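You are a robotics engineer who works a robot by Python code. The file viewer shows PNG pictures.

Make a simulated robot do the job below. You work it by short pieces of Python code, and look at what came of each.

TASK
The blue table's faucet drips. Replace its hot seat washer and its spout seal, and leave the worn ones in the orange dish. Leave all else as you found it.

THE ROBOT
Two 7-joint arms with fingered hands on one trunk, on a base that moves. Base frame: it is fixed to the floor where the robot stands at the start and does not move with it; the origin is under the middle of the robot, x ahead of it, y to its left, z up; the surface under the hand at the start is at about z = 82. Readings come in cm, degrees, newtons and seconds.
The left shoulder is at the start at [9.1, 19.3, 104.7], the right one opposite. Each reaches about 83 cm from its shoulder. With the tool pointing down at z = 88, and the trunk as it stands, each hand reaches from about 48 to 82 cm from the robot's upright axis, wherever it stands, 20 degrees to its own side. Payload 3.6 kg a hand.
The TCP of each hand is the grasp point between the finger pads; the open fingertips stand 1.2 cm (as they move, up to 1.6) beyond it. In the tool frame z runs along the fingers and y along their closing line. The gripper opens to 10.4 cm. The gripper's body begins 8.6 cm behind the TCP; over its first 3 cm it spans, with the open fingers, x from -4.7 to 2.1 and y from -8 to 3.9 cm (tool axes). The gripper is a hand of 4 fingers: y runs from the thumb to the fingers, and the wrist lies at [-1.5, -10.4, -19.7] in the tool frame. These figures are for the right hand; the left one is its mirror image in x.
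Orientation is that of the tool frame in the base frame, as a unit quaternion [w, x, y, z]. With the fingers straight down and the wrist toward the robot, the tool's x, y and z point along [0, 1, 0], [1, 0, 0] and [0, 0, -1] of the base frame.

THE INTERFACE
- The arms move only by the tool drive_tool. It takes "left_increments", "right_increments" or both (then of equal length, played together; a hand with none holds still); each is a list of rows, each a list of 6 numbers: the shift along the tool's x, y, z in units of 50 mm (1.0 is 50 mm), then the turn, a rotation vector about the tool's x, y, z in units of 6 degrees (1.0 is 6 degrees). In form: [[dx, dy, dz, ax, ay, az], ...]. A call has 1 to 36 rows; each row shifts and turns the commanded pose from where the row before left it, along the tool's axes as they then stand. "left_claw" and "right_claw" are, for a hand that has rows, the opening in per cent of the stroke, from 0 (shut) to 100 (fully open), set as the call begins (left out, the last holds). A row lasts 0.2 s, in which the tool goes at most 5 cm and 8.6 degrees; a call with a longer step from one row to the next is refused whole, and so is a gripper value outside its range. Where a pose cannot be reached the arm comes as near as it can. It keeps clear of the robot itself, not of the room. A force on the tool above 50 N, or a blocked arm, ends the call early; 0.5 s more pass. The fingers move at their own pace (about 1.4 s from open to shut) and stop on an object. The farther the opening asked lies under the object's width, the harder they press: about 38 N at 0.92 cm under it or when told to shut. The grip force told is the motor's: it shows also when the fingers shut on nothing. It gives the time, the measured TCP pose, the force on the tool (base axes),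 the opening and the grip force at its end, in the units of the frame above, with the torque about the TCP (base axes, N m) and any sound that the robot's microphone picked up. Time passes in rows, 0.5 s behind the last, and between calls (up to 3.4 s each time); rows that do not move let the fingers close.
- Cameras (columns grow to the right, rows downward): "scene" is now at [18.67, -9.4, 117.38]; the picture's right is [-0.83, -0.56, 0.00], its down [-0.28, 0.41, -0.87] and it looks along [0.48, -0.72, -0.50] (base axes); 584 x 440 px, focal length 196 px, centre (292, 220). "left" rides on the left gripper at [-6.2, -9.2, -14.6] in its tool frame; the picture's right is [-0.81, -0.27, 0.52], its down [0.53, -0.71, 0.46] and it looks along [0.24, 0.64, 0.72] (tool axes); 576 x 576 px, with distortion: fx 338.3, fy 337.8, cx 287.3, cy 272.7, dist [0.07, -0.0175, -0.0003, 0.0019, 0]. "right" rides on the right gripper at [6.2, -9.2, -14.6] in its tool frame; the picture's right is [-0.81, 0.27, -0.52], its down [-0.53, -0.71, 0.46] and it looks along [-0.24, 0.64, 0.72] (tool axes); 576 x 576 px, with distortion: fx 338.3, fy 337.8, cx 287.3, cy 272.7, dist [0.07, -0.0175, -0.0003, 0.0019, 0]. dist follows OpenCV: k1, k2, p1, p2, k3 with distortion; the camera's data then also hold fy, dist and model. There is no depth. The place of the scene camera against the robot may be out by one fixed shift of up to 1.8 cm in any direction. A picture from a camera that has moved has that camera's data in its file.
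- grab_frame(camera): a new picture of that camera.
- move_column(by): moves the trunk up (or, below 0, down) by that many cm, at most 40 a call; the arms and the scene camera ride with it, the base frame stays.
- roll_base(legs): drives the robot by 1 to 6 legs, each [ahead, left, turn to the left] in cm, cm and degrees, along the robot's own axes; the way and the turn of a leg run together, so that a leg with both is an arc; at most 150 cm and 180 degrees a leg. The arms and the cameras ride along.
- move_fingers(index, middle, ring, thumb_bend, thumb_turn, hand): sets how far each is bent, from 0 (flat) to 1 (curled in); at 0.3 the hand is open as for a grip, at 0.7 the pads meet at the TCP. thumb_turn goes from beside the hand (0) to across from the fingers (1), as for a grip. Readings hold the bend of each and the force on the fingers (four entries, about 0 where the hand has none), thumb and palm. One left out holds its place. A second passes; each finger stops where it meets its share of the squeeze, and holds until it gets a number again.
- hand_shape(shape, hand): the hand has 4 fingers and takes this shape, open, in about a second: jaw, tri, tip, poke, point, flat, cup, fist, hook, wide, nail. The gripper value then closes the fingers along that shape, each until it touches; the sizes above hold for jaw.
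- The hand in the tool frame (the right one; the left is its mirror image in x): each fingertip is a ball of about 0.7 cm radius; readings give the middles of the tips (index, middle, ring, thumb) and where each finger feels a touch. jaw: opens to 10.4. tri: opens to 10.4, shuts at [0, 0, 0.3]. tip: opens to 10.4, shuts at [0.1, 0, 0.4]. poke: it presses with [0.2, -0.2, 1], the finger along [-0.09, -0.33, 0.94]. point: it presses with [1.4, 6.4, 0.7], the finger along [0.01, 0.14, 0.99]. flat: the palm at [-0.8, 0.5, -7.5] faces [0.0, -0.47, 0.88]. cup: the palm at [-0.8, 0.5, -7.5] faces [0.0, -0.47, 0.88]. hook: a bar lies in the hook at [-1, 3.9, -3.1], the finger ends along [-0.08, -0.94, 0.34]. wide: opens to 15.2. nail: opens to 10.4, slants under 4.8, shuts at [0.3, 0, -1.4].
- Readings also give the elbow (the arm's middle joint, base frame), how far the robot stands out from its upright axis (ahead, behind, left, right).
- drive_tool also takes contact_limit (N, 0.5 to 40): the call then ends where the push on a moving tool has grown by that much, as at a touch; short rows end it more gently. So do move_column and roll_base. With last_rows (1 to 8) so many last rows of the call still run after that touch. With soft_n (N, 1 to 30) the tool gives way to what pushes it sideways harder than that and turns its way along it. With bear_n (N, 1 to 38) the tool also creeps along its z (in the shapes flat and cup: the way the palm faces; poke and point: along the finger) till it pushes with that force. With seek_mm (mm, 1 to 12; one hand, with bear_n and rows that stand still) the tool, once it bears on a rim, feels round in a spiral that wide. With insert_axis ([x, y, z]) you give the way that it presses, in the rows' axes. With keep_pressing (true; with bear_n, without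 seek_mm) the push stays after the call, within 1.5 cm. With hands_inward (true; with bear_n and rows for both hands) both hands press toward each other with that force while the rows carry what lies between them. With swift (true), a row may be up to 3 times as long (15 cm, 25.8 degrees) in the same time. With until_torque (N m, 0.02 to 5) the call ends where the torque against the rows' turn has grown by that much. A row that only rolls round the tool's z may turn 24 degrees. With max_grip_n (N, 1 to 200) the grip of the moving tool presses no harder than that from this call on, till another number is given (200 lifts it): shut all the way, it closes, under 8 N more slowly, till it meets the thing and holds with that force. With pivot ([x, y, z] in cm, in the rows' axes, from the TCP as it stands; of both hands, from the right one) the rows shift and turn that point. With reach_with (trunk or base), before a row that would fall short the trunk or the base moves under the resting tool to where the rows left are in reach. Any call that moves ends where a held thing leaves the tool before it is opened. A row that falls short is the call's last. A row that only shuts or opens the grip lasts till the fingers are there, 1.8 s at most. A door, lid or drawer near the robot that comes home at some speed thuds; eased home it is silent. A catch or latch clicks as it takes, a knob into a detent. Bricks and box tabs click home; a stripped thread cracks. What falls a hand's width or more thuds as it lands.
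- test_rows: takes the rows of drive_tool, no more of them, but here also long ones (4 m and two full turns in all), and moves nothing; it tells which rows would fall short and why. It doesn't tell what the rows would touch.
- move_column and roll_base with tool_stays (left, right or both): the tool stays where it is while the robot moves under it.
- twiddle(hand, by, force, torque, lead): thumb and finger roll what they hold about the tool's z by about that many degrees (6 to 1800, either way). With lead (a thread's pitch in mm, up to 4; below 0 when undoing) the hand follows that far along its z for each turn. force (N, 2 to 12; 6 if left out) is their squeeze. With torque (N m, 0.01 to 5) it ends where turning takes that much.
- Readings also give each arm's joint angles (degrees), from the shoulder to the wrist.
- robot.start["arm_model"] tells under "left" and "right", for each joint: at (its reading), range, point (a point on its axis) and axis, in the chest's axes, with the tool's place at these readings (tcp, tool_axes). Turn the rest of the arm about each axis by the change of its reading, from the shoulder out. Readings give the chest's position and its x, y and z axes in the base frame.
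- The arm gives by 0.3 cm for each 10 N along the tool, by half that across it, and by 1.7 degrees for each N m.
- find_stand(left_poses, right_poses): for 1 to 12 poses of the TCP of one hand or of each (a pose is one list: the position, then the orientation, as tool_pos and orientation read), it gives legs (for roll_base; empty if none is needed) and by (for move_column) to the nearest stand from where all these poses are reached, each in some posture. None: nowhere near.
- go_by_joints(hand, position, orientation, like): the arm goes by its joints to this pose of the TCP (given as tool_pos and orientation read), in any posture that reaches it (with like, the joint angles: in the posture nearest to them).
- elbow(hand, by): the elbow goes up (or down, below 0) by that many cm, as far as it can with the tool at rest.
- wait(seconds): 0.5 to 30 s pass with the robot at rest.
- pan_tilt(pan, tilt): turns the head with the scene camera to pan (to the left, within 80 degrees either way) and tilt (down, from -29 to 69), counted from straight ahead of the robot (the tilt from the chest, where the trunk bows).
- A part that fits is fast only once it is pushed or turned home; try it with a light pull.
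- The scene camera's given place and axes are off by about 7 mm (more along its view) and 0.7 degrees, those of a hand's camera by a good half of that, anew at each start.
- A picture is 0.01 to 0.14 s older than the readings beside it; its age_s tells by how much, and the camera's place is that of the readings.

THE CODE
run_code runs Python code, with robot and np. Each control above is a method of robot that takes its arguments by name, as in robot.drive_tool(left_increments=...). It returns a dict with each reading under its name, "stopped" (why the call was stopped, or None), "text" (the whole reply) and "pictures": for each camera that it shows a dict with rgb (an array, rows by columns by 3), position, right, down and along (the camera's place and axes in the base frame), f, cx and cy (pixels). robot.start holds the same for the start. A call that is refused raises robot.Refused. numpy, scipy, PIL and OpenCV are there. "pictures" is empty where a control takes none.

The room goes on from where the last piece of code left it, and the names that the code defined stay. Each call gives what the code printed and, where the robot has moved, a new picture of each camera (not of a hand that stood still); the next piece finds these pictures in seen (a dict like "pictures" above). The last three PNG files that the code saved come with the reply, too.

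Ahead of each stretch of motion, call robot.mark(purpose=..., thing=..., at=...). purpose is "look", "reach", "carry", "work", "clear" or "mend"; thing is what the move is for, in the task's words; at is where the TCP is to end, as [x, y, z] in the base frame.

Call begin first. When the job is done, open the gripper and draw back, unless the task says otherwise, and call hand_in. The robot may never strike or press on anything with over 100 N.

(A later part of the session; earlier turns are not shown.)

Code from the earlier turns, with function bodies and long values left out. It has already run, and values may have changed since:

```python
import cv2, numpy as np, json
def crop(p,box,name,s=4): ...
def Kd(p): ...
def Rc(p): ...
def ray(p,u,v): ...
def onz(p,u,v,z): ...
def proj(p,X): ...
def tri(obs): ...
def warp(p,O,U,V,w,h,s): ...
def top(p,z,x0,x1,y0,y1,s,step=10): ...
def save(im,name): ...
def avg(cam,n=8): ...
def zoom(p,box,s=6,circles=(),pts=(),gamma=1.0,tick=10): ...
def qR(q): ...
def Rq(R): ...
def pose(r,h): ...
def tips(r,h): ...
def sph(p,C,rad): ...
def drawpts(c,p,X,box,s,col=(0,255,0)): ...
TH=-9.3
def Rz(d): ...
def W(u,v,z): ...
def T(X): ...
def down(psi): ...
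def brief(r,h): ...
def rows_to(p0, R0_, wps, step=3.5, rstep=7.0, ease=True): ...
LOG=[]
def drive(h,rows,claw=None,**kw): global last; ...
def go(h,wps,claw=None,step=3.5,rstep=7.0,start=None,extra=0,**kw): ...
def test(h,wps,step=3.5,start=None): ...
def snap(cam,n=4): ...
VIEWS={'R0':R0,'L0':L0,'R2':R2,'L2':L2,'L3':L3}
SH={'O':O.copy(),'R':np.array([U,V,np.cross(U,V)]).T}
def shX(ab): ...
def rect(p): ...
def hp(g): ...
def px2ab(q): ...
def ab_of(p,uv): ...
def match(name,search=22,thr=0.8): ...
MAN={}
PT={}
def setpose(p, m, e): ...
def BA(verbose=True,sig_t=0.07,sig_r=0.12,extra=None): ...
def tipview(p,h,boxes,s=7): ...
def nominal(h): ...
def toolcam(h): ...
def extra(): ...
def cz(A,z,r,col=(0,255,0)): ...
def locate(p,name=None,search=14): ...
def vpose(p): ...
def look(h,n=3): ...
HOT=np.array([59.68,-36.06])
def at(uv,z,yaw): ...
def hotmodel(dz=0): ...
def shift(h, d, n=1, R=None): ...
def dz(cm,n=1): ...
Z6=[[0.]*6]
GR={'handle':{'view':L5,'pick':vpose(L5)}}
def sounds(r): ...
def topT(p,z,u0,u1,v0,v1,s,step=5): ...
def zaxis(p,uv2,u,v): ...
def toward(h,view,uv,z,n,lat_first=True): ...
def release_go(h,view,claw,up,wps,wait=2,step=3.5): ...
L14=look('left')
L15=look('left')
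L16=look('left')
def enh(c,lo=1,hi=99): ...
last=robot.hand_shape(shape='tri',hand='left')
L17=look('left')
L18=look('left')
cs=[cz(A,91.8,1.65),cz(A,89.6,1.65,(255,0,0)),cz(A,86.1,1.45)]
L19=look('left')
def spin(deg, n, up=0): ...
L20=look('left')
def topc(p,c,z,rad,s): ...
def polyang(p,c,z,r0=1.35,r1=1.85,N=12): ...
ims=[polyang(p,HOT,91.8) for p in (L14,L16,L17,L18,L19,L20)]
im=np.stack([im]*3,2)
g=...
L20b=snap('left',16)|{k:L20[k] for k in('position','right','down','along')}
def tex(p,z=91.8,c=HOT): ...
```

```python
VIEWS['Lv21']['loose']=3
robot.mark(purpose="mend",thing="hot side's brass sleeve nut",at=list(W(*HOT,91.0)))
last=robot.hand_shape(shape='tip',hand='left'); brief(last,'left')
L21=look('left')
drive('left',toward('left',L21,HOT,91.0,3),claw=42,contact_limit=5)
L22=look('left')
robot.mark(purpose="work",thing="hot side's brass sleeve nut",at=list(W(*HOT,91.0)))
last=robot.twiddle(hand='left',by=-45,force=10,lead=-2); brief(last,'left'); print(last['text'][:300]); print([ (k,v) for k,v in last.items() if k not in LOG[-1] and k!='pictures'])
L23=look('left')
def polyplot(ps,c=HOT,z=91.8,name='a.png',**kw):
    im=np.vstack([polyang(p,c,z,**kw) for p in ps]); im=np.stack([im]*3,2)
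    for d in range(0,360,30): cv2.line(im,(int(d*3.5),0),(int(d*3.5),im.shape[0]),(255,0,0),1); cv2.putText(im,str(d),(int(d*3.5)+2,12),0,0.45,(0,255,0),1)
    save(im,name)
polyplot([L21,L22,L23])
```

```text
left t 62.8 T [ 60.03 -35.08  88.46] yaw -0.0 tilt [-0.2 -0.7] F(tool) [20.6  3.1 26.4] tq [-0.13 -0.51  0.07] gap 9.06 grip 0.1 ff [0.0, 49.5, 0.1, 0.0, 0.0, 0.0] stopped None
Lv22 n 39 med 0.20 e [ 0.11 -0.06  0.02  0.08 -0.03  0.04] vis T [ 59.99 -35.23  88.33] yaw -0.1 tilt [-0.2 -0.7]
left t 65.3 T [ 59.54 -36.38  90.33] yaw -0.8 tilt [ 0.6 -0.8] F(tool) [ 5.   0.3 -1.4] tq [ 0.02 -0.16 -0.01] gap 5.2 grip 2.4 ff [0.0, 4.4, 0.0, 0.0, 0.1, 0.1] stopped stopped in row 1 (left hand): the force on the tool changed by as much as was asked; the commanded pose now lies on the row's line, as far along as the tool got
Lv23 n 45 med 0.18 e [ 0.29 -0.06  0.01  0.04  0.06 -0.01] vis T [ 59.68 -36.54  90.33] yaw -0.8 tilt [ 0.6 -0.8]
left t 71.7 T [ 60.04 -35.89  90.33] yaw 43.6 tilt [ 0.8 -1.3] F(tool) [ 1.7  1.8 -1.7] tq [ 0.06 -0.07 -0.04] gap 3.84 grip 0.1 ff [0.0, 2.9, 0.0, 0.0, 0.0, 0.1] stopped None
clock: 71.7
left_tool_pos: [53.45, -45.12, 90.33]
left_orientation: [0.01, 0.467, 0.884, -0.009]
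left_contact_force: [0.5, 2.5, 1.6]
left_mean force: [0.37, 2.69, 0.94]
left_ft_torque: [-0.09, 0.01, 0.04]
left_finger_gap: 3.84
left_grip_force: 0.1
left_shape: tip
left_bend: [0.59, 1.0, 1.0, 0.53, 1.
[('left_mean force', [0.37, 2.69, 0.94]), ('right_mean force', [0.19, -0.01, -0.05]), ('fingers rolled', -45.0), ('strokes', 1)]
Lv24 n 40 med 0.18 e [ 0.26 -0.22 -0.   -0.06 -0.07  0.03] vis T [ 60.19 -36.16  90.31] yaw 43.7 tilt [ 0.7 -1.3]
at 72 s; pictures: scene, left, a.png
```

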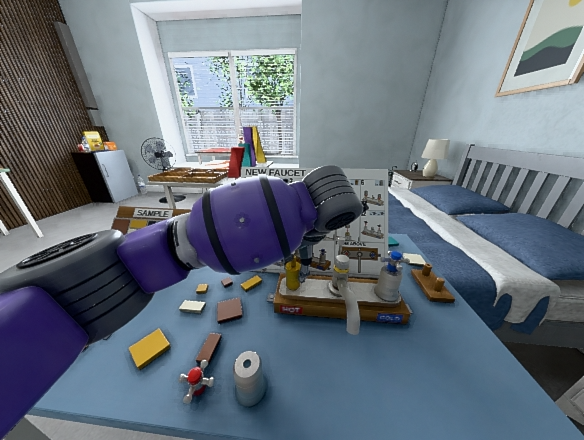

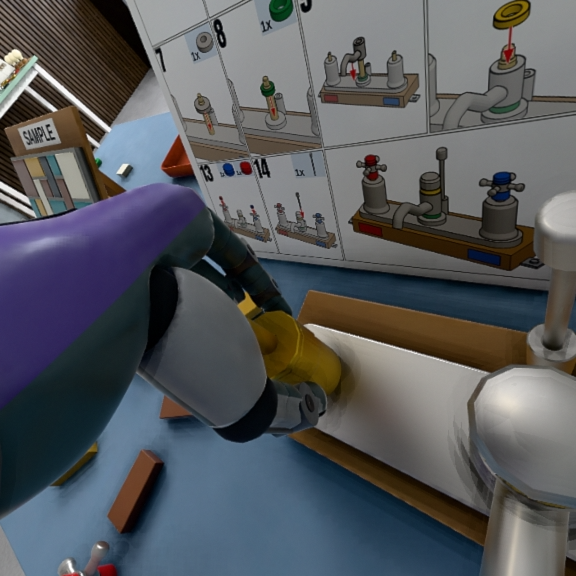

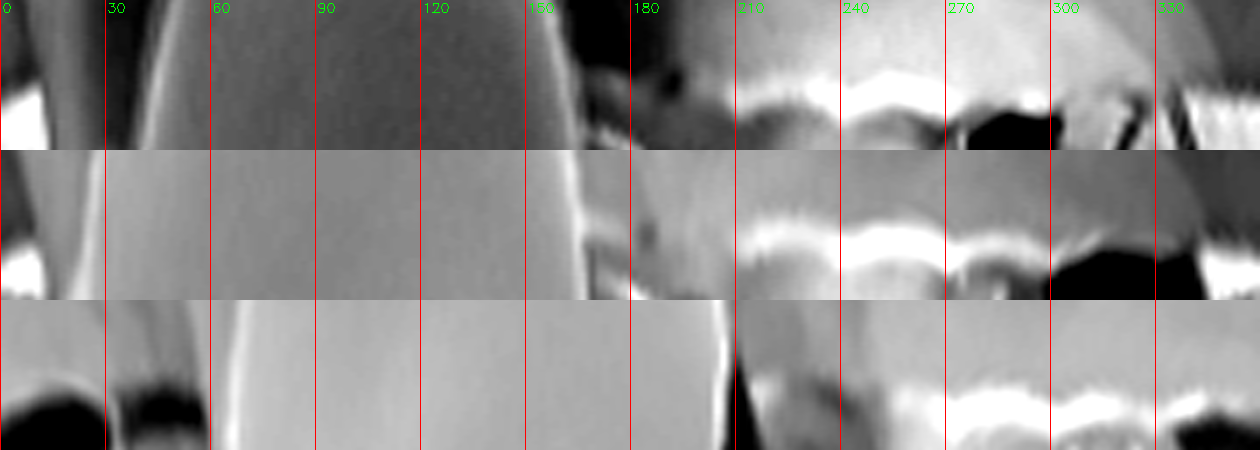

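```python
VIEWS['Lv21']['loose']=1
print(last['left_fingertips'],last['left_touch'] if 'left_touch' in last else None, last['left_joint angles'])
ex={n:(p['position'].copy(),Rc(p).copy()) for n,p in VIEWS.items()}
def axis_obs(p,uv2,z): return tuple(proj(p,W(uv2[0],uv2[1],z)))
MAN['hotTop']={n:axis_obs(VIEWS[n],HOT,91.8) for n in('Lv15','Lv16','Lv18','Lv21','Lv14')}
for n in VIEWS: match(n,search=6)
BA(extra=extra); print(extra().round(1))
```

```text
[[-0.06, 2.13, 0.27], [0.83, -0.18, -5.92], [2.45, -0.37, -6.56], [-0.1, -3.02, 0.27]] [None, [0.53, -0.44, -4.0], None, None] [122.1, 12.7, -75.6, 86.8, 48.9, -115.2, 104.2]
left [ 0.03 -0.31  0.54 -0.11  0.03  0.3 ] sd [0.04 0.04 0.07 0.07 0.07 0.08]
right [-0.18  0.37 -0.73 -0.13  0.2   0.06] sd [0.07 0.08 0.09 0.14 0.13 0.11]
R0 85 med px 0.05 [-0.01  0.03 -0.05 -0.06 -0.04 -0.  ]
L0 8 med px 0.14 [ 0.02 -0.01  0.02  0.01 -0.01  0.01]
R2 21 med px 0.05 [ 0.01  0.01 -0.    0.03  0.07  0.02]
L2 104 med px 0.05 [-0.03  0.07  0.1  -0.11  0.01  0.01]
L3 81 med px 0.06 [-0.03 -0.04  0.   -0.03  0.05  0.01]
Lv5 68 med px 0.04 [-0.07 -0.09  0.03  0.07 -0.1   0.04]
Lv6 70 med px 0.04 [ 0.1   0.03 -0.07  0.05  0.02  0.01]
Lv7 71 med px 0.06 [ 0.   -0.01 -0.01 -0.02 -0.09  0.01]
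Lv8 71 med px 0.04 [-0.04 -0.02 -0.04  0.01  0.    0.06]
Lv9 29 med px 0.09 [ 0.04 -0.02  0.01 -0.03 -0.    0.03]
Lv10 34 med px 0.04 [ 0.02 -0.02  0.01  0.04  0.02  0.01]
Lv11 66 med px 0.04 [-0.08 -0.04  0.12 -0.04 -0.05  0.05]
Lv12 53 med px 0.04 [-0.04  0.03 -0.01  0.06  0.04  0.03]
Lv13 70 med px 0.06 [-0.01 -0.    0.03 -0.04 -0.03 -0.04]
Lv14 28 med px 0.07 [-0.01 -0.02  0.01  0.01  0.   -0.06]
Lv15 65 med px 0.06 [-0.02 -0.09 -0.05 -0.   -0.01 -0.02]
Lv16 54 med px 0.06 [-0.02  0.1  -0.08 -0.02  0.03 -0.06]
Lv17 73 med px 0.04 [ 0.06 -0.   -0.06 -0.09  0.05 -0.  ]
Lv18 42 med px 0.05 [ 0.02  0.15  0.09 -0.02  0.04 -0.1 ]
Lv19 44 med px 0.06 [ 0.02  0.07 -0.06 -0.06  0.01 -0.02]
Lv20 45 med px 0.06 [-0.    0.07  0.01  0.02 -0.    0.02]
Lv21 40 med px 0.08 [-0.01 -0.08 -0.06  0.16  0.04 -0.06]
Lv22 39 med px 0.08 [ 0.01 -0.01 -0.04  0.03 -0.04  0.03]
Lv23 44 med px 0.08 [ 0.16 -0.   -0.03 -0.    0.1   0.  ]
Lv24 40 med px 0.10 [ 0.01 -0.08  0.03  0.01 -0.01  0.03]
red [ 59.55 -36.07  96.48] [0.06 0.04 0.09] {'L3': 0.3, 'R0': 1.3}
blue [ 59.19 -56.35  96.48] [0.06 0.05 0.09] {'L3': 0.6, 'R0': 1.1, 'L2': 0.7, 'R2': 0.3}
wBL [ 65.1  -32.42  85.02] [0.07 0.05 0.11] {'L3': 0.2, 'R0': 0.4, 'Lv8': 0.3}
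wBR [ 64.56 -60.24  85.02] [0.08 0.06 0.1 ] {'L3': 0.6, 'L2': 0.7, 'R2': 0.1}
wFR [ 55.2  -60.1   85.04] [0.06 0.06 0.1 ] {'L3': 0.4, 'L2': 0.5, 'R2': 0.3}
tabLB [ 60.9  -30.07  82.28] [0.1  0.05 0.23] {'L3': 0.2, 'R0': 0.3}
tabLF [ 58.48 -30.09  82.33] [0.09 0.05 0.22] {'L3': 0.1, 'R0': 0.3}
tabRB [ 60.25 -62.43  82.35] [0.09 0.06 0.15] {'L2': 0.2, 'R2': 0.1}
tabRF [ 57.99 -62.43  82.24] [0.09 0.06 0.15] {'L2': 0.2, 'R2': 0.2}
hole [ 70.05 -70.92  86.35] [0.11 0.13 0.15] {'L3': 0.1, 'L2': 0.3, 'R0': 0.4}
peg [ 64.39 -70.68  86.55] [0.09 0.11 0.14] {'L3': 0.2, 'L2': 0.3, 'R0': 0.4}
knob [ 63.44 -46.28  96.92] [0.08 0.06 0.11] {'L3': 0.1, 'L2': 0.1}
scap [ 59.39 -46.16  94.51] [0.07 0.06 0.12] {'L3': 0.4, 'L2': 0.7}
hotTop [ 59.5  -36.07  92.04] [0.05 0.03 0.09] {'Lv15': 0.1, 'Lv16': 0.1, 'Lv18': 0.1, 'Lv21': 0.1, 'Lv14': 0.1}
[ 0.2  0.   0.4  0.1 -0.5  0.2 -0.5  0.2  0.7 -0.7  0.1  0.2 -0.1  0.
  0.   0.8 -1.3 -2.   0.1  0.1 -0.5  1.6]
at 72 s; pictures: none, as the robot has not moved
```

```python
HOT=T(PT['hotTop'])[:2].round(2); A=W(*HOT,0); print(HOT)
robot.mark(purpose="mend",thing="hot side's brass sleeve nut",at=list(W(*HOT,91.2)))
go('left',[at(HOT,91.4,30),at(HOT,91.4,-50)],claw=52,rstep=8,start=vpose(L23))
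L24=look('left')
def rel(view,uv,z=None):
    p,R=vpose(view); return ((W(uv[0],uv[1],p[2] if z is None else z)-p)@R).round(2)
print(rel(L24,HOT))
```

```text
[ 59.5  -36.07]
left t 74.7 T [ 59.58 -36.23  91.46] yaw -49.8 tilt [0. 0.] F(tool) [ 2.4  0.  -0.9] tq [ 0.02 -0.02  0.  ] gap 5.41 grip 0.0 ff [0.0, 1.6, 0.1, 0.0, 0.0, 0.0] stopped None
Lv25 n 51 med 0.07 e [-0.01  0.06 -0.06  0.03 -0.01  0.1 ] vis T [ 59.54 -36.14  91.3 ] yaw -49.8 tilt [ 0.1 -0. ]
[ 0.01 -0.08 -0.  ]
at 75 s; pictures: scene, left
```

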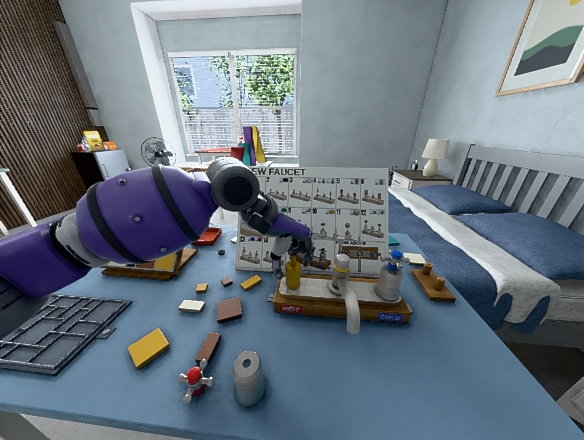

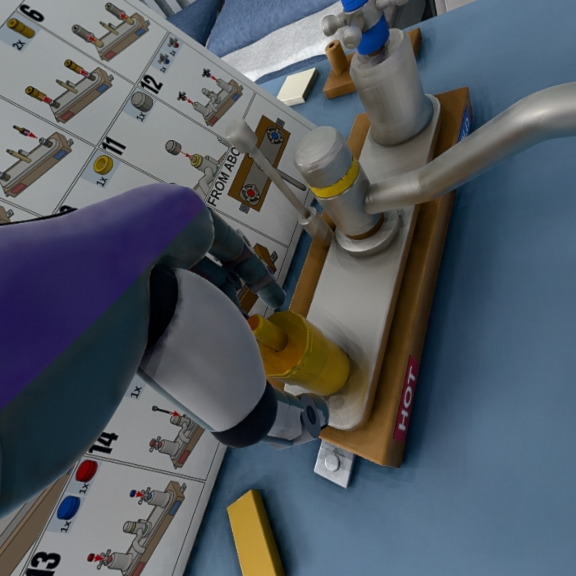

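```python
print(last['left_fingertips'],last.get('left_touch'))
robot.mark(purpose="work",thing="hot side's brass sleeve nut",at=list(W(*HOT,91.3)))
drive('left',Z6*4,claw=0,max_grip_n=22); print(last['left_fingertips'],last.get('left_touch'))
vs=[]
for k in range(2):
    drive('left',spin(17,3)); sounds(last); print(last['left_fingertips'],last.get('left_touch'))
    v=look('left'); vs.append(v); print(rel(v,HOT))
polyplot([L24]+vs,z=92.0)
```

```text
[[-0.07, 3.41, 0.41], [0.97, -0.47, -4.66], [2.39, -0.72, -5.51], [-0.02, -3.56, 0.34]] [None, [0.38, 0.09, -2.97], None, None]
left t 77.0 T [ 59.54 -36.27  91.41] yaw -49.5 tilt [ 0.  -0.1] F(tool) [2.1 0.4 0.3] tq [-0.02  0.03 -0.01] gap 2.5 grip 13.0 ff [18.6, 0.1, 0.0, 0.0, 18.3, 0.1] stopped None
[[0.0, 1.92, 0.43], [0.81, -0.35, -5.74], [2.57, -0.63, -6.42], [-0.05, -2.28, 0.31]] [[-0.04, 1.57, 0.44], None, None, [-0.03, -1.8, 0.34]]
left t 78.1 T [ 59.58 -36.25  91.41] yaw -33.2 tilt [ 0.2 -0.3] F(tool) [-0.1  1.6 -0.1] tq [-0.05 -0.03  0.14] gap 2.62 grip 22.0 ff [18.7, 0.1, 0.0, 0.0, 17.3, 0.0] stopped None
[[-0.12, 1.87, 0.35], [0.86, -0.24, -5.93], [2.56, -0.41, -6.71], [0.38, -2.19, 0.36]] [[-0.08, 1.57, 0.42], None, None, [0.29, -1.8, 0.32]]
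Lv26 n 55 med 0.08 e [ 0.07 -0.01  0.03  0.03 -0.07  0.04] vis T [ 59.52 -36.21  91.25] yaw -33.3 tilt [ 0.2 -0.2]
[ 0.11 -0.1  -0.  ]
left t 79.2 T [ 59.57 -35.93  91.21] yaw -15.2 tilt [ 0.3 -0. ] F(tool) [ 4.3  1.  -1.6] tq [-0.03  0.05  0.03] gap 2.4 grip 22.1 ff [21.1, 0.0, 0.1, 0.0, 19.7, 0.0] stopped None
[[-0.09, 1.86, 0.4], [0.74, -0.16, -5.83], [2.56, -0.41, -6.71], [-0.22, -2.2, 0.29]] [[0.0, 1.62, 0.36], None, None, [-0.34, -1.74, 0.39]]
Lv27 n 52 med 0.08 e [ 0.08  0.02  0.07  0.15 -0.04  0.05] vis T [ 59.62 -35.97  91.25] yaw -15.5 tilt [0.3 0. ]
[-0.13 -0.09 -0.  ]
at 79 s; pictures: scene, left, a.png
```

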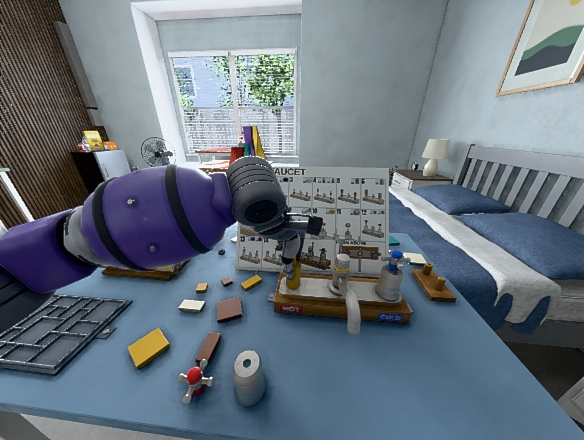

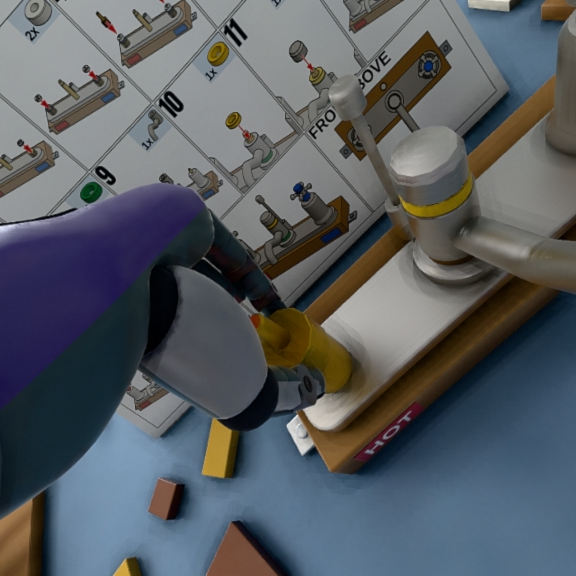

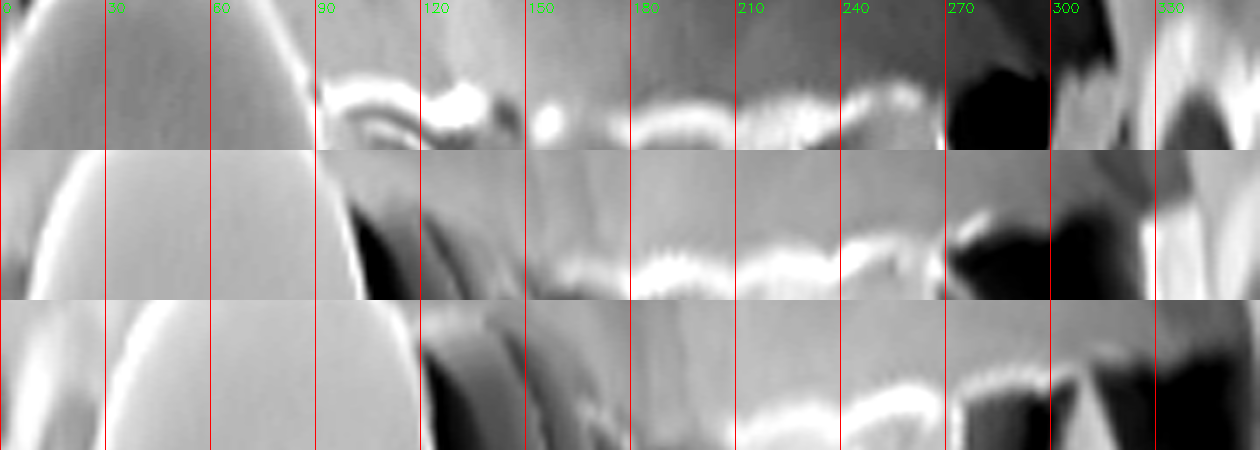

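```python
drive('left',spin(15,3)); sounds(last); print(last['left_fingertips'],last.get('left_touch'))
v=look('left',6); vs.append(v); print(rel(v,HOT))
polyplot([L14,L20,L24]+vs,z=92.0)
save(np.hstack([topc(p,HOT,92.0,2.2,100) for p in vs]),'b.png')
```

```text
left t 80.1 T [ 59.52 -35.93  91.22] yaw -0.5 tilt [0.5 0. ] F(tool) [1.4 0.3 0.3] tq [-0.01  0.08  0.04] gap 2.4 grip 22.2 ff [21.2, 0.0, 0.1, 0.1, 20.1, 0.0] stopped None
[[-0.09, 1.86, 0.4], [0.93, -0.21, -5.93], [2.56, -0.41, -6.71], [-0.16, -2.21, 0.28]] [[0.04, 1.59, 0.4], None, None, [-0.14, -1.67, 0.32]]
Lv28 n 51 med 0.11 e [ 0.03  0.01 -0.02  0.05 -0.02 -0.01] vis T [ 59.58 -35.98  91.29] yaw -0.6 tilt [0.4 0.2]
[-0.09 -0.08 -0.  ]
at 80 s; pictures: scene, left, a.png, b.png
```

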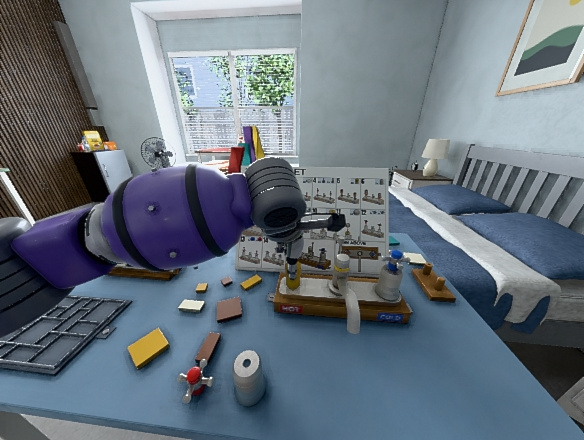

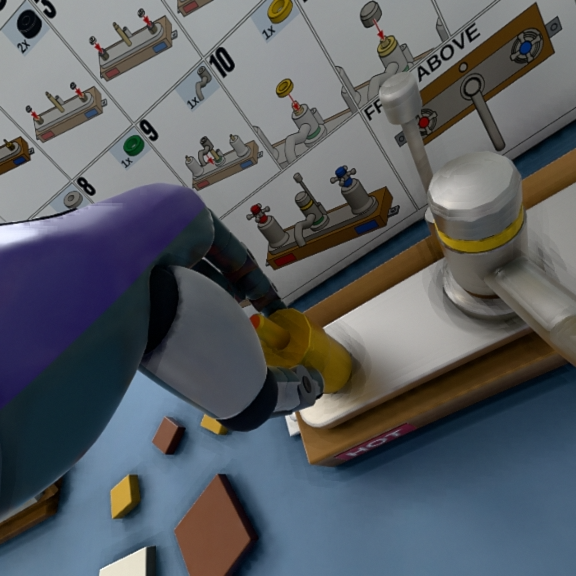

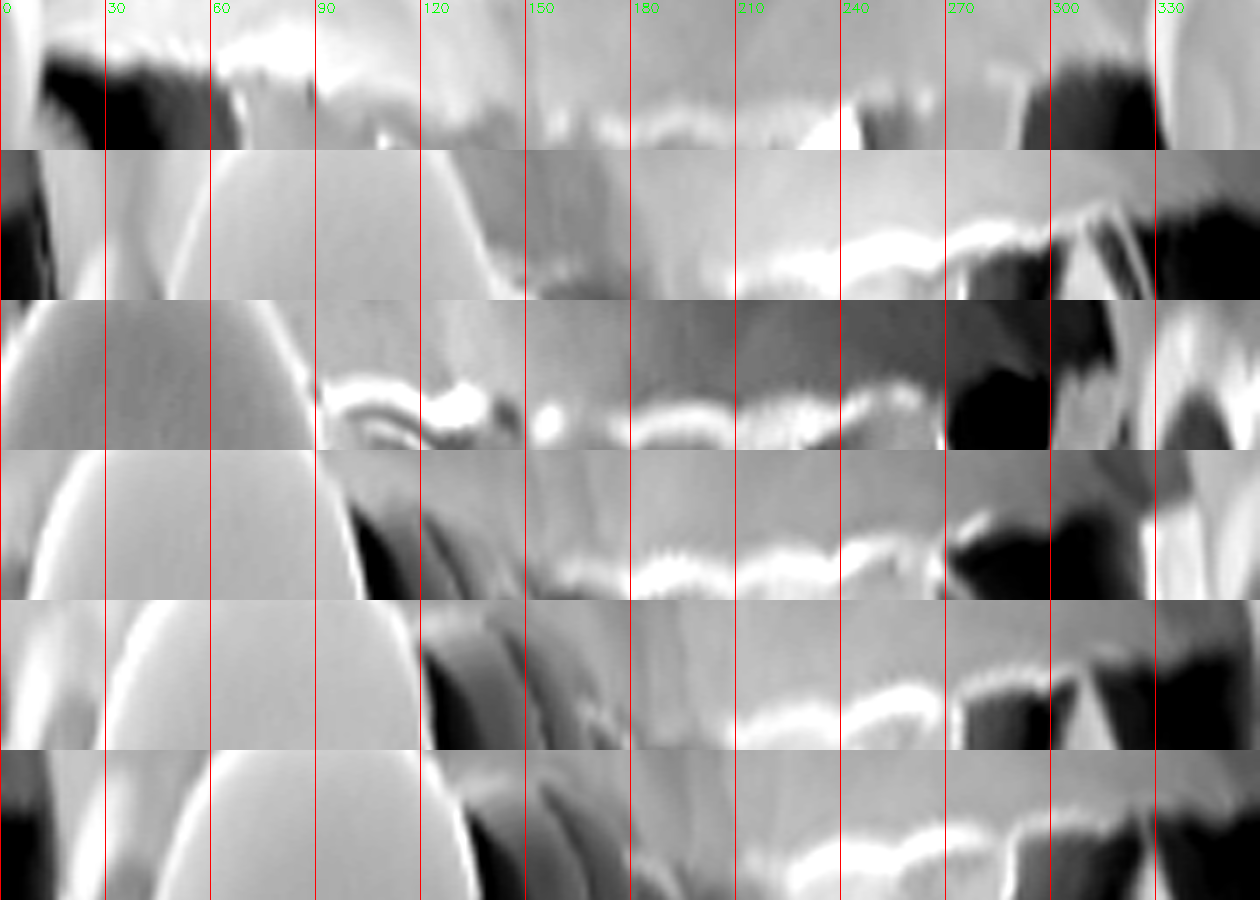

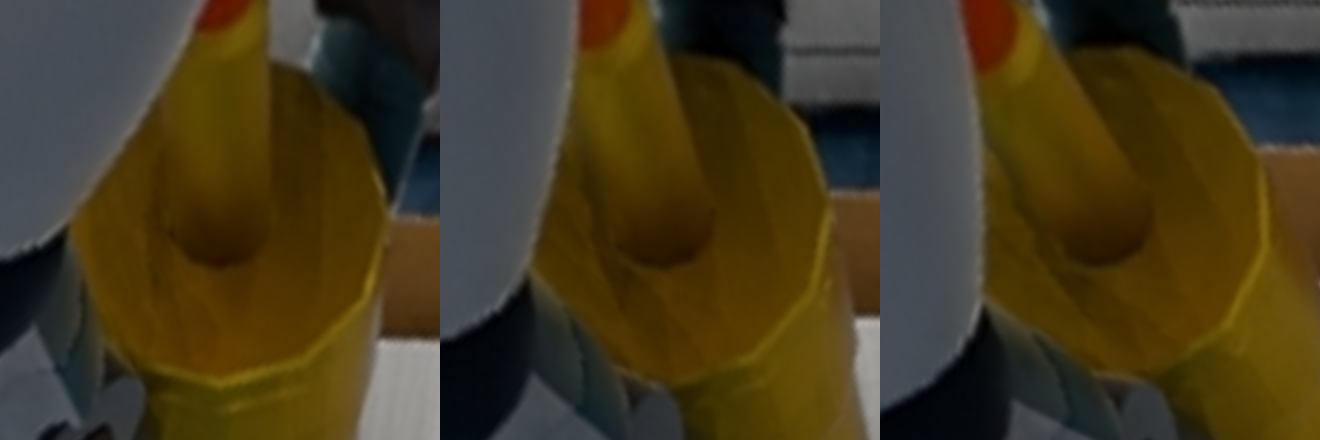

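```python
GR['bonnet']={'view':vs[-1],'turned':45}
drive('left',dz(1.0,5),contact_limit=5); sounds(last); print(last['left_fingertips'])
v=look('left'); vs.append(v); print(rel(v,HOT))
cs=[cz(A,92.0,1.65),cz(A,89.8,1.65,(255,0,0)),cz(A,86.3,1.45),cz(A,94.34,0.42)]
save(np.hstack([zoom(vs[-2],(245,290,365,410),6,circles=cs,gamma=0.7),zoom(v,(245,290,365,410),6,circles=cs,gamma=0.7)]),'a.png')
```

```text
left t 81.1 T [ 59.58 -35.92  91.25] yaw -0.7 tilt [0.2 0.1] F(tool) [ 1.3  0.4 -0.2] tq [ 0.01 -0.   -0.07] gap 2.57 grip 15.7 ff [14.6, 0.1, 0.0, 0.0, 14.1, 0.0] stopped stopped in row 3 (left hand): the force on the tool changed by as much as was asked; the commanded pose now lies on the row's line, as far along as the tool got
[[-0.09, 1.86, 0.4], [0.79, -0.19, -5.89], [2.56, -0.41, -6.71], [-0.21, -2.27, 0.27]]
Lv29 n 51 med 0.10 e [ 0.16  0.03  0.03 -0.04 -0.02  0.03] vis T [ 59.63 -35.98  91.32] yaw -0.7 tilt [0.3 0.2]
[-0.09 -0.13 -0.  ]
at 81 s; pictures: scene, a.png
```

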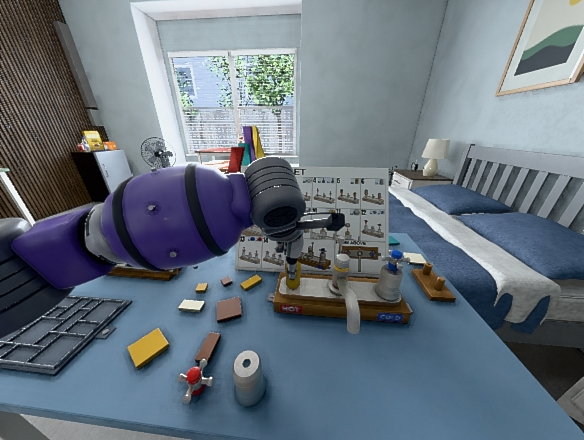

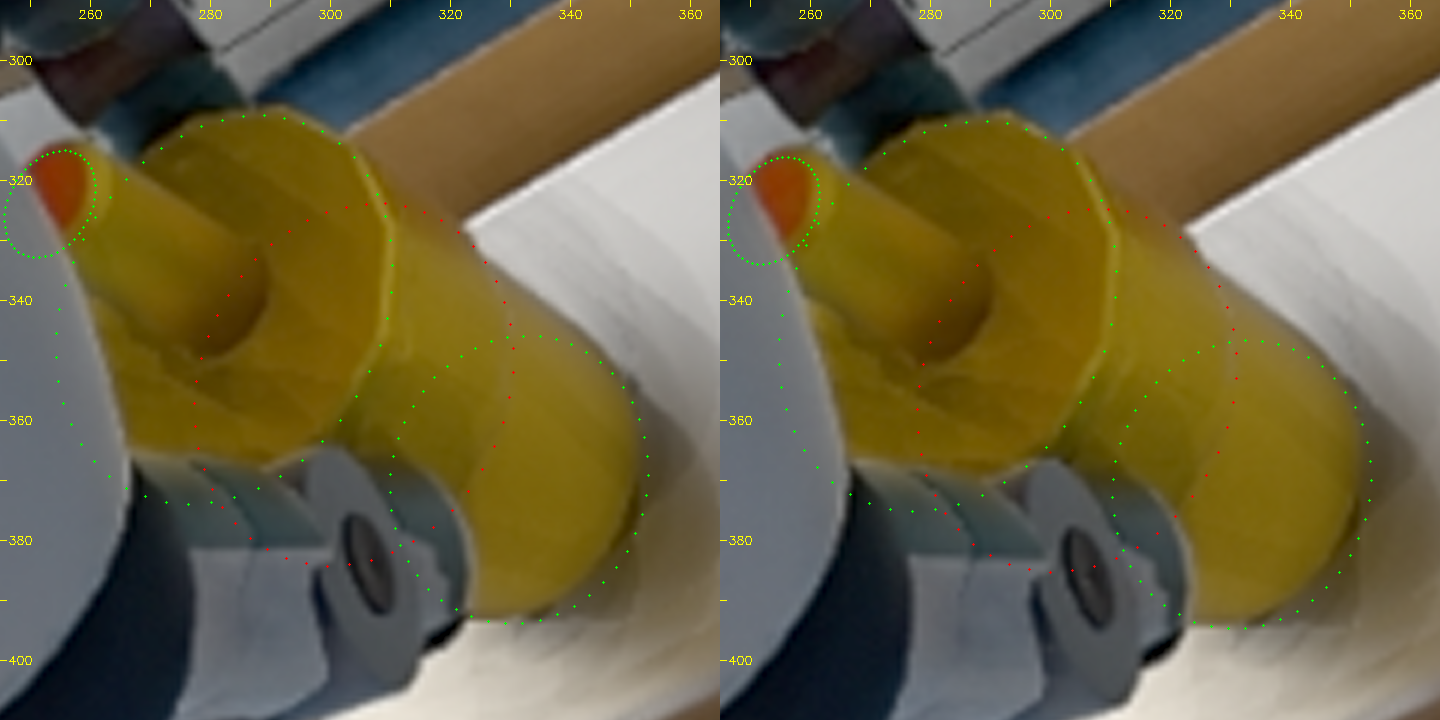

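```python
test('left',[at(HOT,91.3,-60),at(HOT,91.3,-125),at(HOT,91.3,-60),at(HOT,91.3,20)])
def yaw_of(R):
    y=Rz(-TH)@R[:,1]; return float(np.degrees(np.arctan2(y[1],y[0])))
def regrip(h,view,uv,z,yaw,claw,n=None,wait=1):
    # open, then roll back about the tool axis while centring
    p,R=vpose(view); d=yaw-yaw_of(R); n=n or int(np.ceil(abs(d)/20))
    Rd=down(yaw_of(R))
    rows=Z6*wait+rows_to(p,R,[(W(uv[0],uv[1],z),Rd)],ease=False)+spin(d,n)
    return drive(h,rows,claw=claw)
robot.mark(purpose="work",thing="hot side's brass sleeve nut",at=list(W(*HOT,91.4)))
regrip('left',v,HOT,91.4,-120,42)
v=look('left'); print(rel(v,HOT),last['left_joint angles'],last['left_fingertips'])
```

```text
Traceback (most recent call last):
  File "code41", line 2, in <module>
    test('left',[at(HOT,91.3,-60),at(HOT,91.3,-125),at(HOT,91.3,-60),at(HOT,91.3,20)])
    ~~~~^^^^^^^^^^^^^^^^^^^^^^^^^^^^^^^^^^^^^^^^^^^^^^^^^^^^^^^^^^^^^^^^^^^^^^^^^^^^^^
  File "code9", line 43, in test
    t=robot.test_rows(**{h+'_increments':rows_to(p,R,wps,step)}); print(t['text'])
Refused: the rows must be a list of 1 to 36 entries
at 81 s; pictures: none, as the robot has not moved
```

```python
print(robot.test_rows(left_increments=spin(-125,7)+spin(145,8))['text'])
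def yaw_of(R):
    y=Rz(-TH)@R[:,1]; return float(np.degrees(np.arctan2(y[1],y[0])))
def regrip(h,view,uv,z,yaw,claw,n=None,wait=1):
    p,R=vpose(view); d=yaw-yaw_of(R); n=n or int(np.ceil(abs(d)/20))
    Rd=down(yaw_of(R))
    rows=Z6*wait+rows_to(p,R,[(W(uv[0],uv[1],z),Rd)],ease=False)+spin(d,n)
    return drive(h,rows,claw=claw)
print(T(last['left_elbow']),[l for l in last['text'].split('\n') if 'allow' in l])
```

```text
every row is in reach
left fingertips at the last pose, as now bent (base frame): [[54.8, -45.0, 90.9], [52.6, -44.5, 97.2], [52.1, -42.8, 97.9], [50.7, -45.9, 91.0]]
[ 38.39684379  -8.24327527 105.21      ] ["left joints allow a turn about the tool's z of: [130.0, -110.0]"]
at 81 s; pictures: scene
```

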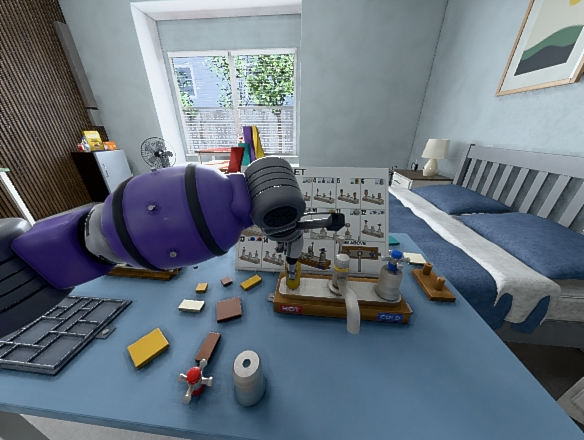

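```python
robot.mark(purpose="work",thing="hot side's brass sleeve nut",at=list(W(*HOT,91.4)))
regrip('left',v,HOT,91.45,-110,42)
v=look('left'); print(rel(v,HOT),last['left_joint angles'],last['left_fingertips'])
save(zoom(v,(245,290,365,410),6,circles=cs,gamma=0.7),'a.png')
```

```text
left t 84.0 T [ 59.38 -36.31  91.38] yaw -110.0 tilt [-0.3 -0.5] F(tool) [ 0.4 -0.   0.5] tq [ 0.02 -0.01 -0.  ] gap 4.34 grip 0.0 ff [0.0, 0.7, 0.1, 0.0, 0.0, 0.0] stopped None
Lv30 n 10 med 0.15 e [-0.08  0.08  0.04 -0.05 -0.06 -0.01] vis T [ 59.34 -36.32  91.46] yaw -109.9 tilt [-0.3 -0.7]
[ 0.06 -0.29 -0.  ] [121.6, 16.1, -64.4, 53.9, 108.5, -95.5, -68.8] [[0.0, 2.84, 0.42], [0.95, -0.4, -4.64], [2.55, -0.69, -5.58], [0.07, -3.05, 0.32]]
at 84 s; pictures: scene, left, a.png
```

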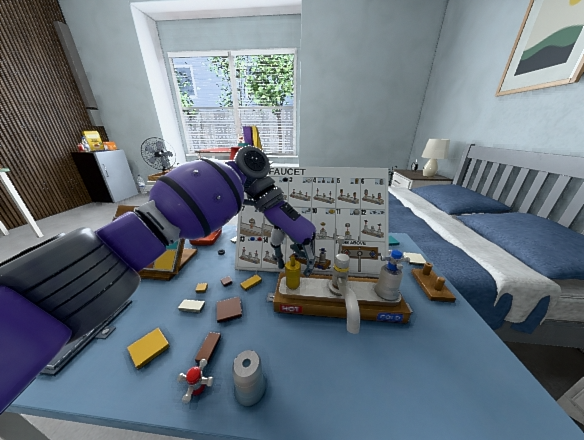

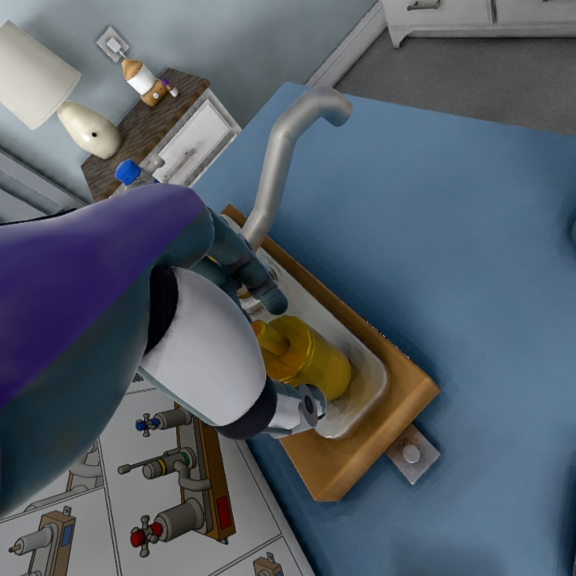

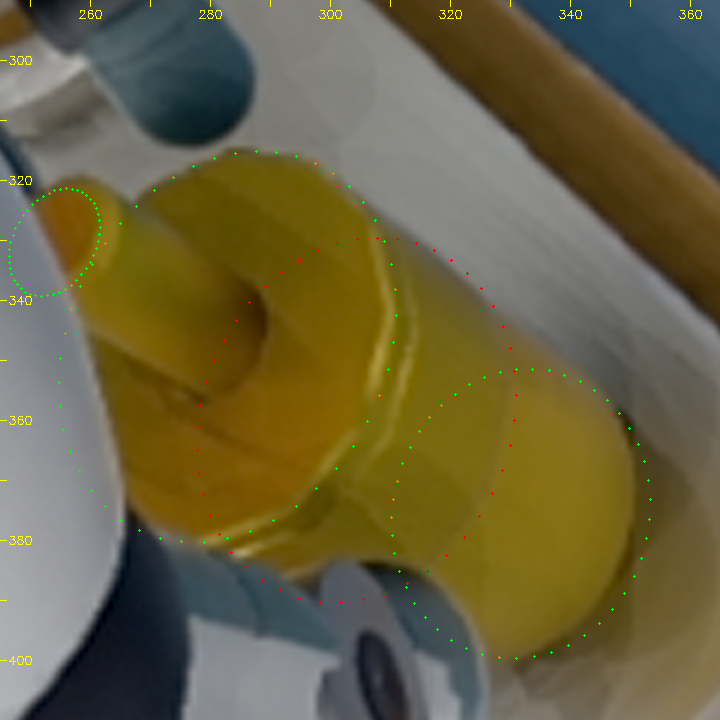

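```python
drive('left',shift('left',[0.06,0.1,0])+Z6*2,claw=0,max_grip_n=16)
drive('left',spin(130,8,up=0.1),until_torque=0.25); sounds(last)
v=look('left'); print(rel(v,HOT)); GR['bonnet']['turned']+=130
drive('left',dz(1.0,5),contact_limit=5); sounds(last); print(last['left_fingertips'])
v2=look('left'); print(rel(v2,HOT))
save(np.hstack([zoom(v,(245,290,365,410),6,circles=cs,gamma=0.7),zoom(v2,(245,290,365,410),6,circles=cs,gamma=0.7)]),'a.png')
```

```text
left t 85.1 T [ 59.57 -36.23  91.3 ] yaw -109.8 tilt [-0.4 -0.3] F(tool) [ 0.3  2.5 -0.6] tq [ 0.01 -0.01  0.02] gap 2.96 grip 11.4 ff [10.2, 1.8, 0.0, 0.0, 9.4, 0.0] stopped None
left t 87.2 T [ 59.52 -36.08  91.42] yaw 19.9 tilt [-0.  -0.3] F(tool) [1.5 2.4 0.2] tq [-0.03  0.    0.04] gap 2.72 grip 15.4 ff [15.6, 0.1, 0.0, 0.0, 14.3, 0.0] stopped None
Lv31 n 49 med 0.13 e [ 0.06 -0.15  0.06 -0.    0.01  0.07] vis T [ 59.57 -36.13  91.46] yaw 19.9 tilt [-0.  -0.2]
[ 0.08 -0.04 -0.  ]
left t 88.5 T [ 59.5  -36.03  91.45] yaw 19.7 tilt [ 0.  -0.2] F(tool) [1.5 3.1 0.4] tq [-0.03  0.03  0.01] gap 2.72 grip 16.5 ff [16.2, 0.0, 0.0, 0.0, 14.0, 0.1] stopped stopped in row 4 (left hand): the force on the tool changed by as much as was asked; the commanded pose now lies on the row's line, as far along as the tool got
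[[-0.02, 2.06, 0.38], [0.89, -0.19, -5.98], [2.56, -0.36, -6.51], [-0.12, -2.2, 0.25]]
Lv32 n 49 med 0.13 e [ 0.05 -0.14  0.07  0.   -0.01  0.06] vis T [ 59.54 -36.07  91.5 ] yaw 19.8 tilt [-0.1 -0. ]
[ 0.01 -0.04  0.  ]
at 88 s; pictures: scene, left, a.png
```

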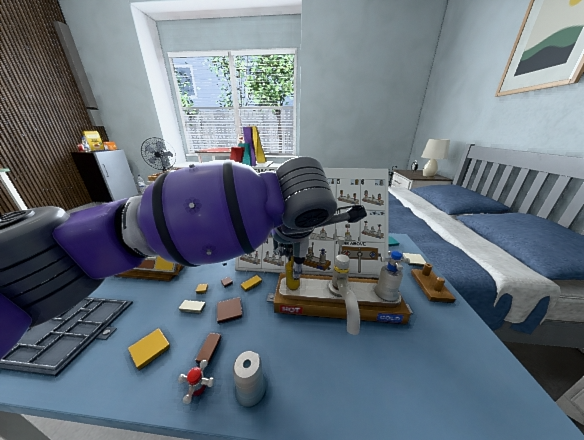

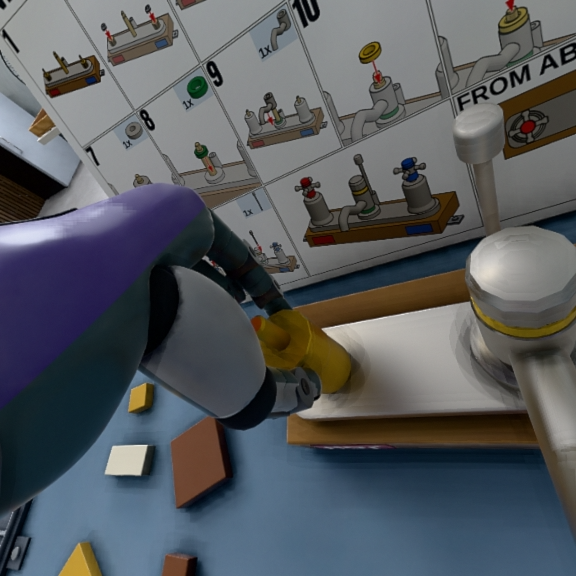

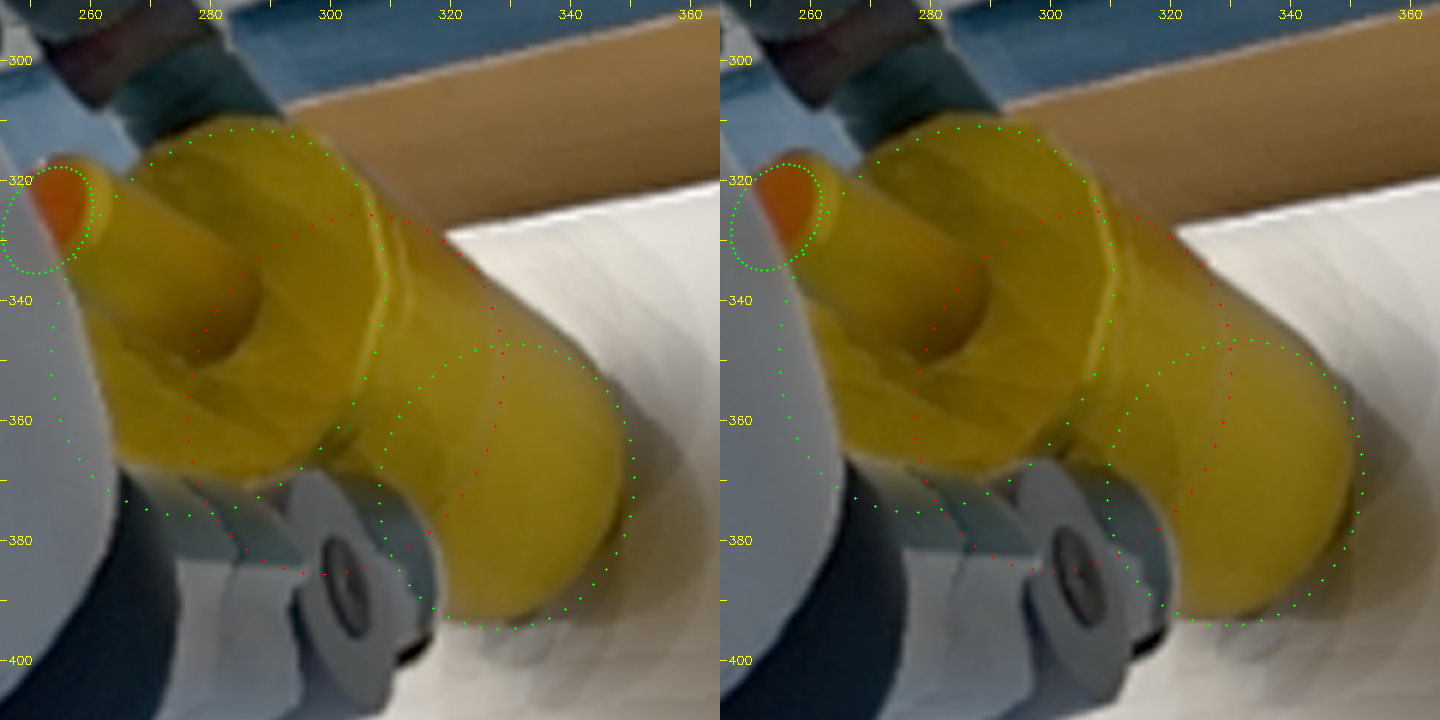

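```python
def edgefit(p,c,z,rad,angs,band=0.22,pol=0):
    # radial offsets of the strongest edge on a horizontal circle
    rr=np.arange(-band,band,0.01); a=np.radians(angs)
    X=np.stack([c[0]+(rad+rr[:,None])*np.cos(a),c[1]+(rad+rr[:,None])*np.sin(a),np.full((len(rr),len(a)),z)],-1)@Rz(TH).T
    uv=proj(p,X).astype(np.float32); g=cv2.remap(p['rgb'].astype(np.float32),uv[...,0],uv[...,1],cv2.INTER_CUBIC)
    g=cv2.GaussianBlur(g,(1,0),0,sigmaY=2); d=np.linalg.norm(np.gradient(g,axis=0),axis=2)
    return rr[d.argmax(0)],d.max(0)
def stroke(h,view,uv,z,y0,deg,claw,grip,up,pull=0.45):
    regrip(h,view,uv,z,y0,claw)
    drive(h,Z6+spin(deg,int(np.ceil(abs(deg)/17)),up=up)+(dz(pull,2) if pull else []),claw=0,max_grip_n=grip,until_torque=0.3); sounds(last)
    return look(h)
v=v2; hist=[v]
for k in range(3):
    z0=91.5+0.07*k
    v=stroke('left',v,HOT+[0.03,0.08],z0,-110,130,42,16,0.08); hist.append(v); GR['bonnet']['turned']+=130
    fz=np.array(last['left_contact_force'])[2]; rise=T(vpose(v)[0])[2]-z0
    print('turned',GR['bonnet']['turned'],'Fz',fz,'rise',rise.round(2),rel(v,HOT))
    if last['stopped'] or fz>-2.0: break
save(np.hstack([zoom(q,(260,295,360,405),4,circles=cs,gamma=0.7) for q in hist]),'a.png')
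```

```text
left t 91.7 T [ 59.38 -36.01  91.56] yaw -110.2 tilt [-0.2 -0.6] F(tool) [ 3.2  0.4 -1. ] tq [-0.01 -0.06 -0.02] gap 4.16 grip 0.0 ff [0.0, 2.7, 0.0, 0.0, 0.0, 0.1] stopped None
left t 94.9 T [ 59.57 -36.09  91.8 ] yaw 20.4 tilt [-0.1  0.1] F(tool) [-0.7  2.2  7.4] tq [-0.02  0.02 -0.04] gap 2.66 grip 16.1 ff [15.3, 0.0, 0.1, 0.0, 13.5, 0.0] stopped None
Lv33 n 49 med 0.12 e [ 0.13 -0.    0.02 -0.07 -0.03  0.01] vis T [ 59.54 -36.05  91.73] yaw 20.4 tilt [-0.2  0.2]
turned 305 Fz -7.4 rise 0.23 [-0.01 -0.04  0.  ]
left t 99.0 T [ 59.24 -36.05  91.86] yaw -110.2 tilt [ 0.1 -0.5] F(tool) [-0.3 -0.6 -0.2] tq [-0.01  0.    0.  ] gap 4.45 grip 0.0 ff [0.0, 0.1, 0.0, 0.0, 0.1, 0.0] stopped None
left t 102.6 T [ 59.51 -36.18  91.97] yaw 19.9 tilt [ 0.6 -0.3] F(tool) [-8.1  0.9  6.7] tq [ 0.02 -0.03  0.03] gap 2.87 grip 15.6 ff [14.4, 0.0, 0.1, 0.0, 14.4, 0.0] stopped None
Lv34 n 56 med 0.15 e [ 0.06  0.   -0.07 -0.05 -0.1   0.07] vis T [ 59.54 -36.19  92.06] yaw 19.9 tilt [ 0.5 -0.3]
turned 435 Fz -6.6 rise 0.49 [ 0.13  0.   -0.  ]
left t 107.1 T [ 59.52 -35.71  91.96] yaw -110.1 tilt [-0.3 -0.3] F(tool) [0.3 0.3 0.6] tq [ 0.05 -0.01 -0.  ] gap 4.45 grip 0.0 ff [0.0, 0.0, 0.0, 0.0, 0.0, 0.0] stopped None
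left t 110.2 T [ 59.37 -35.93  92.11] yaw 19.8 tilt [-0.2 -0.4] F(tool) [-5.1 -3.7  5.3] tq [0.05 0.03 0.03] gap 3.04 grip 15.4 ff [11.9, 0.0, 0.0, 0.0, 14.4, 0.0] stopped None
Lv35 n 52 med 0.14 e [ 0.15  0.01 -0.02 -0.07 -0.01  0.01] vis T [ 59.41 -36.04  92.14] yaw 19.6 tilt [-0.3 -0.3]
turned 565 Fz -5.3 rise 0.5 [-0.06  0.07 -0.  ]
at 110 s; pictures: scene, left, a.png
```

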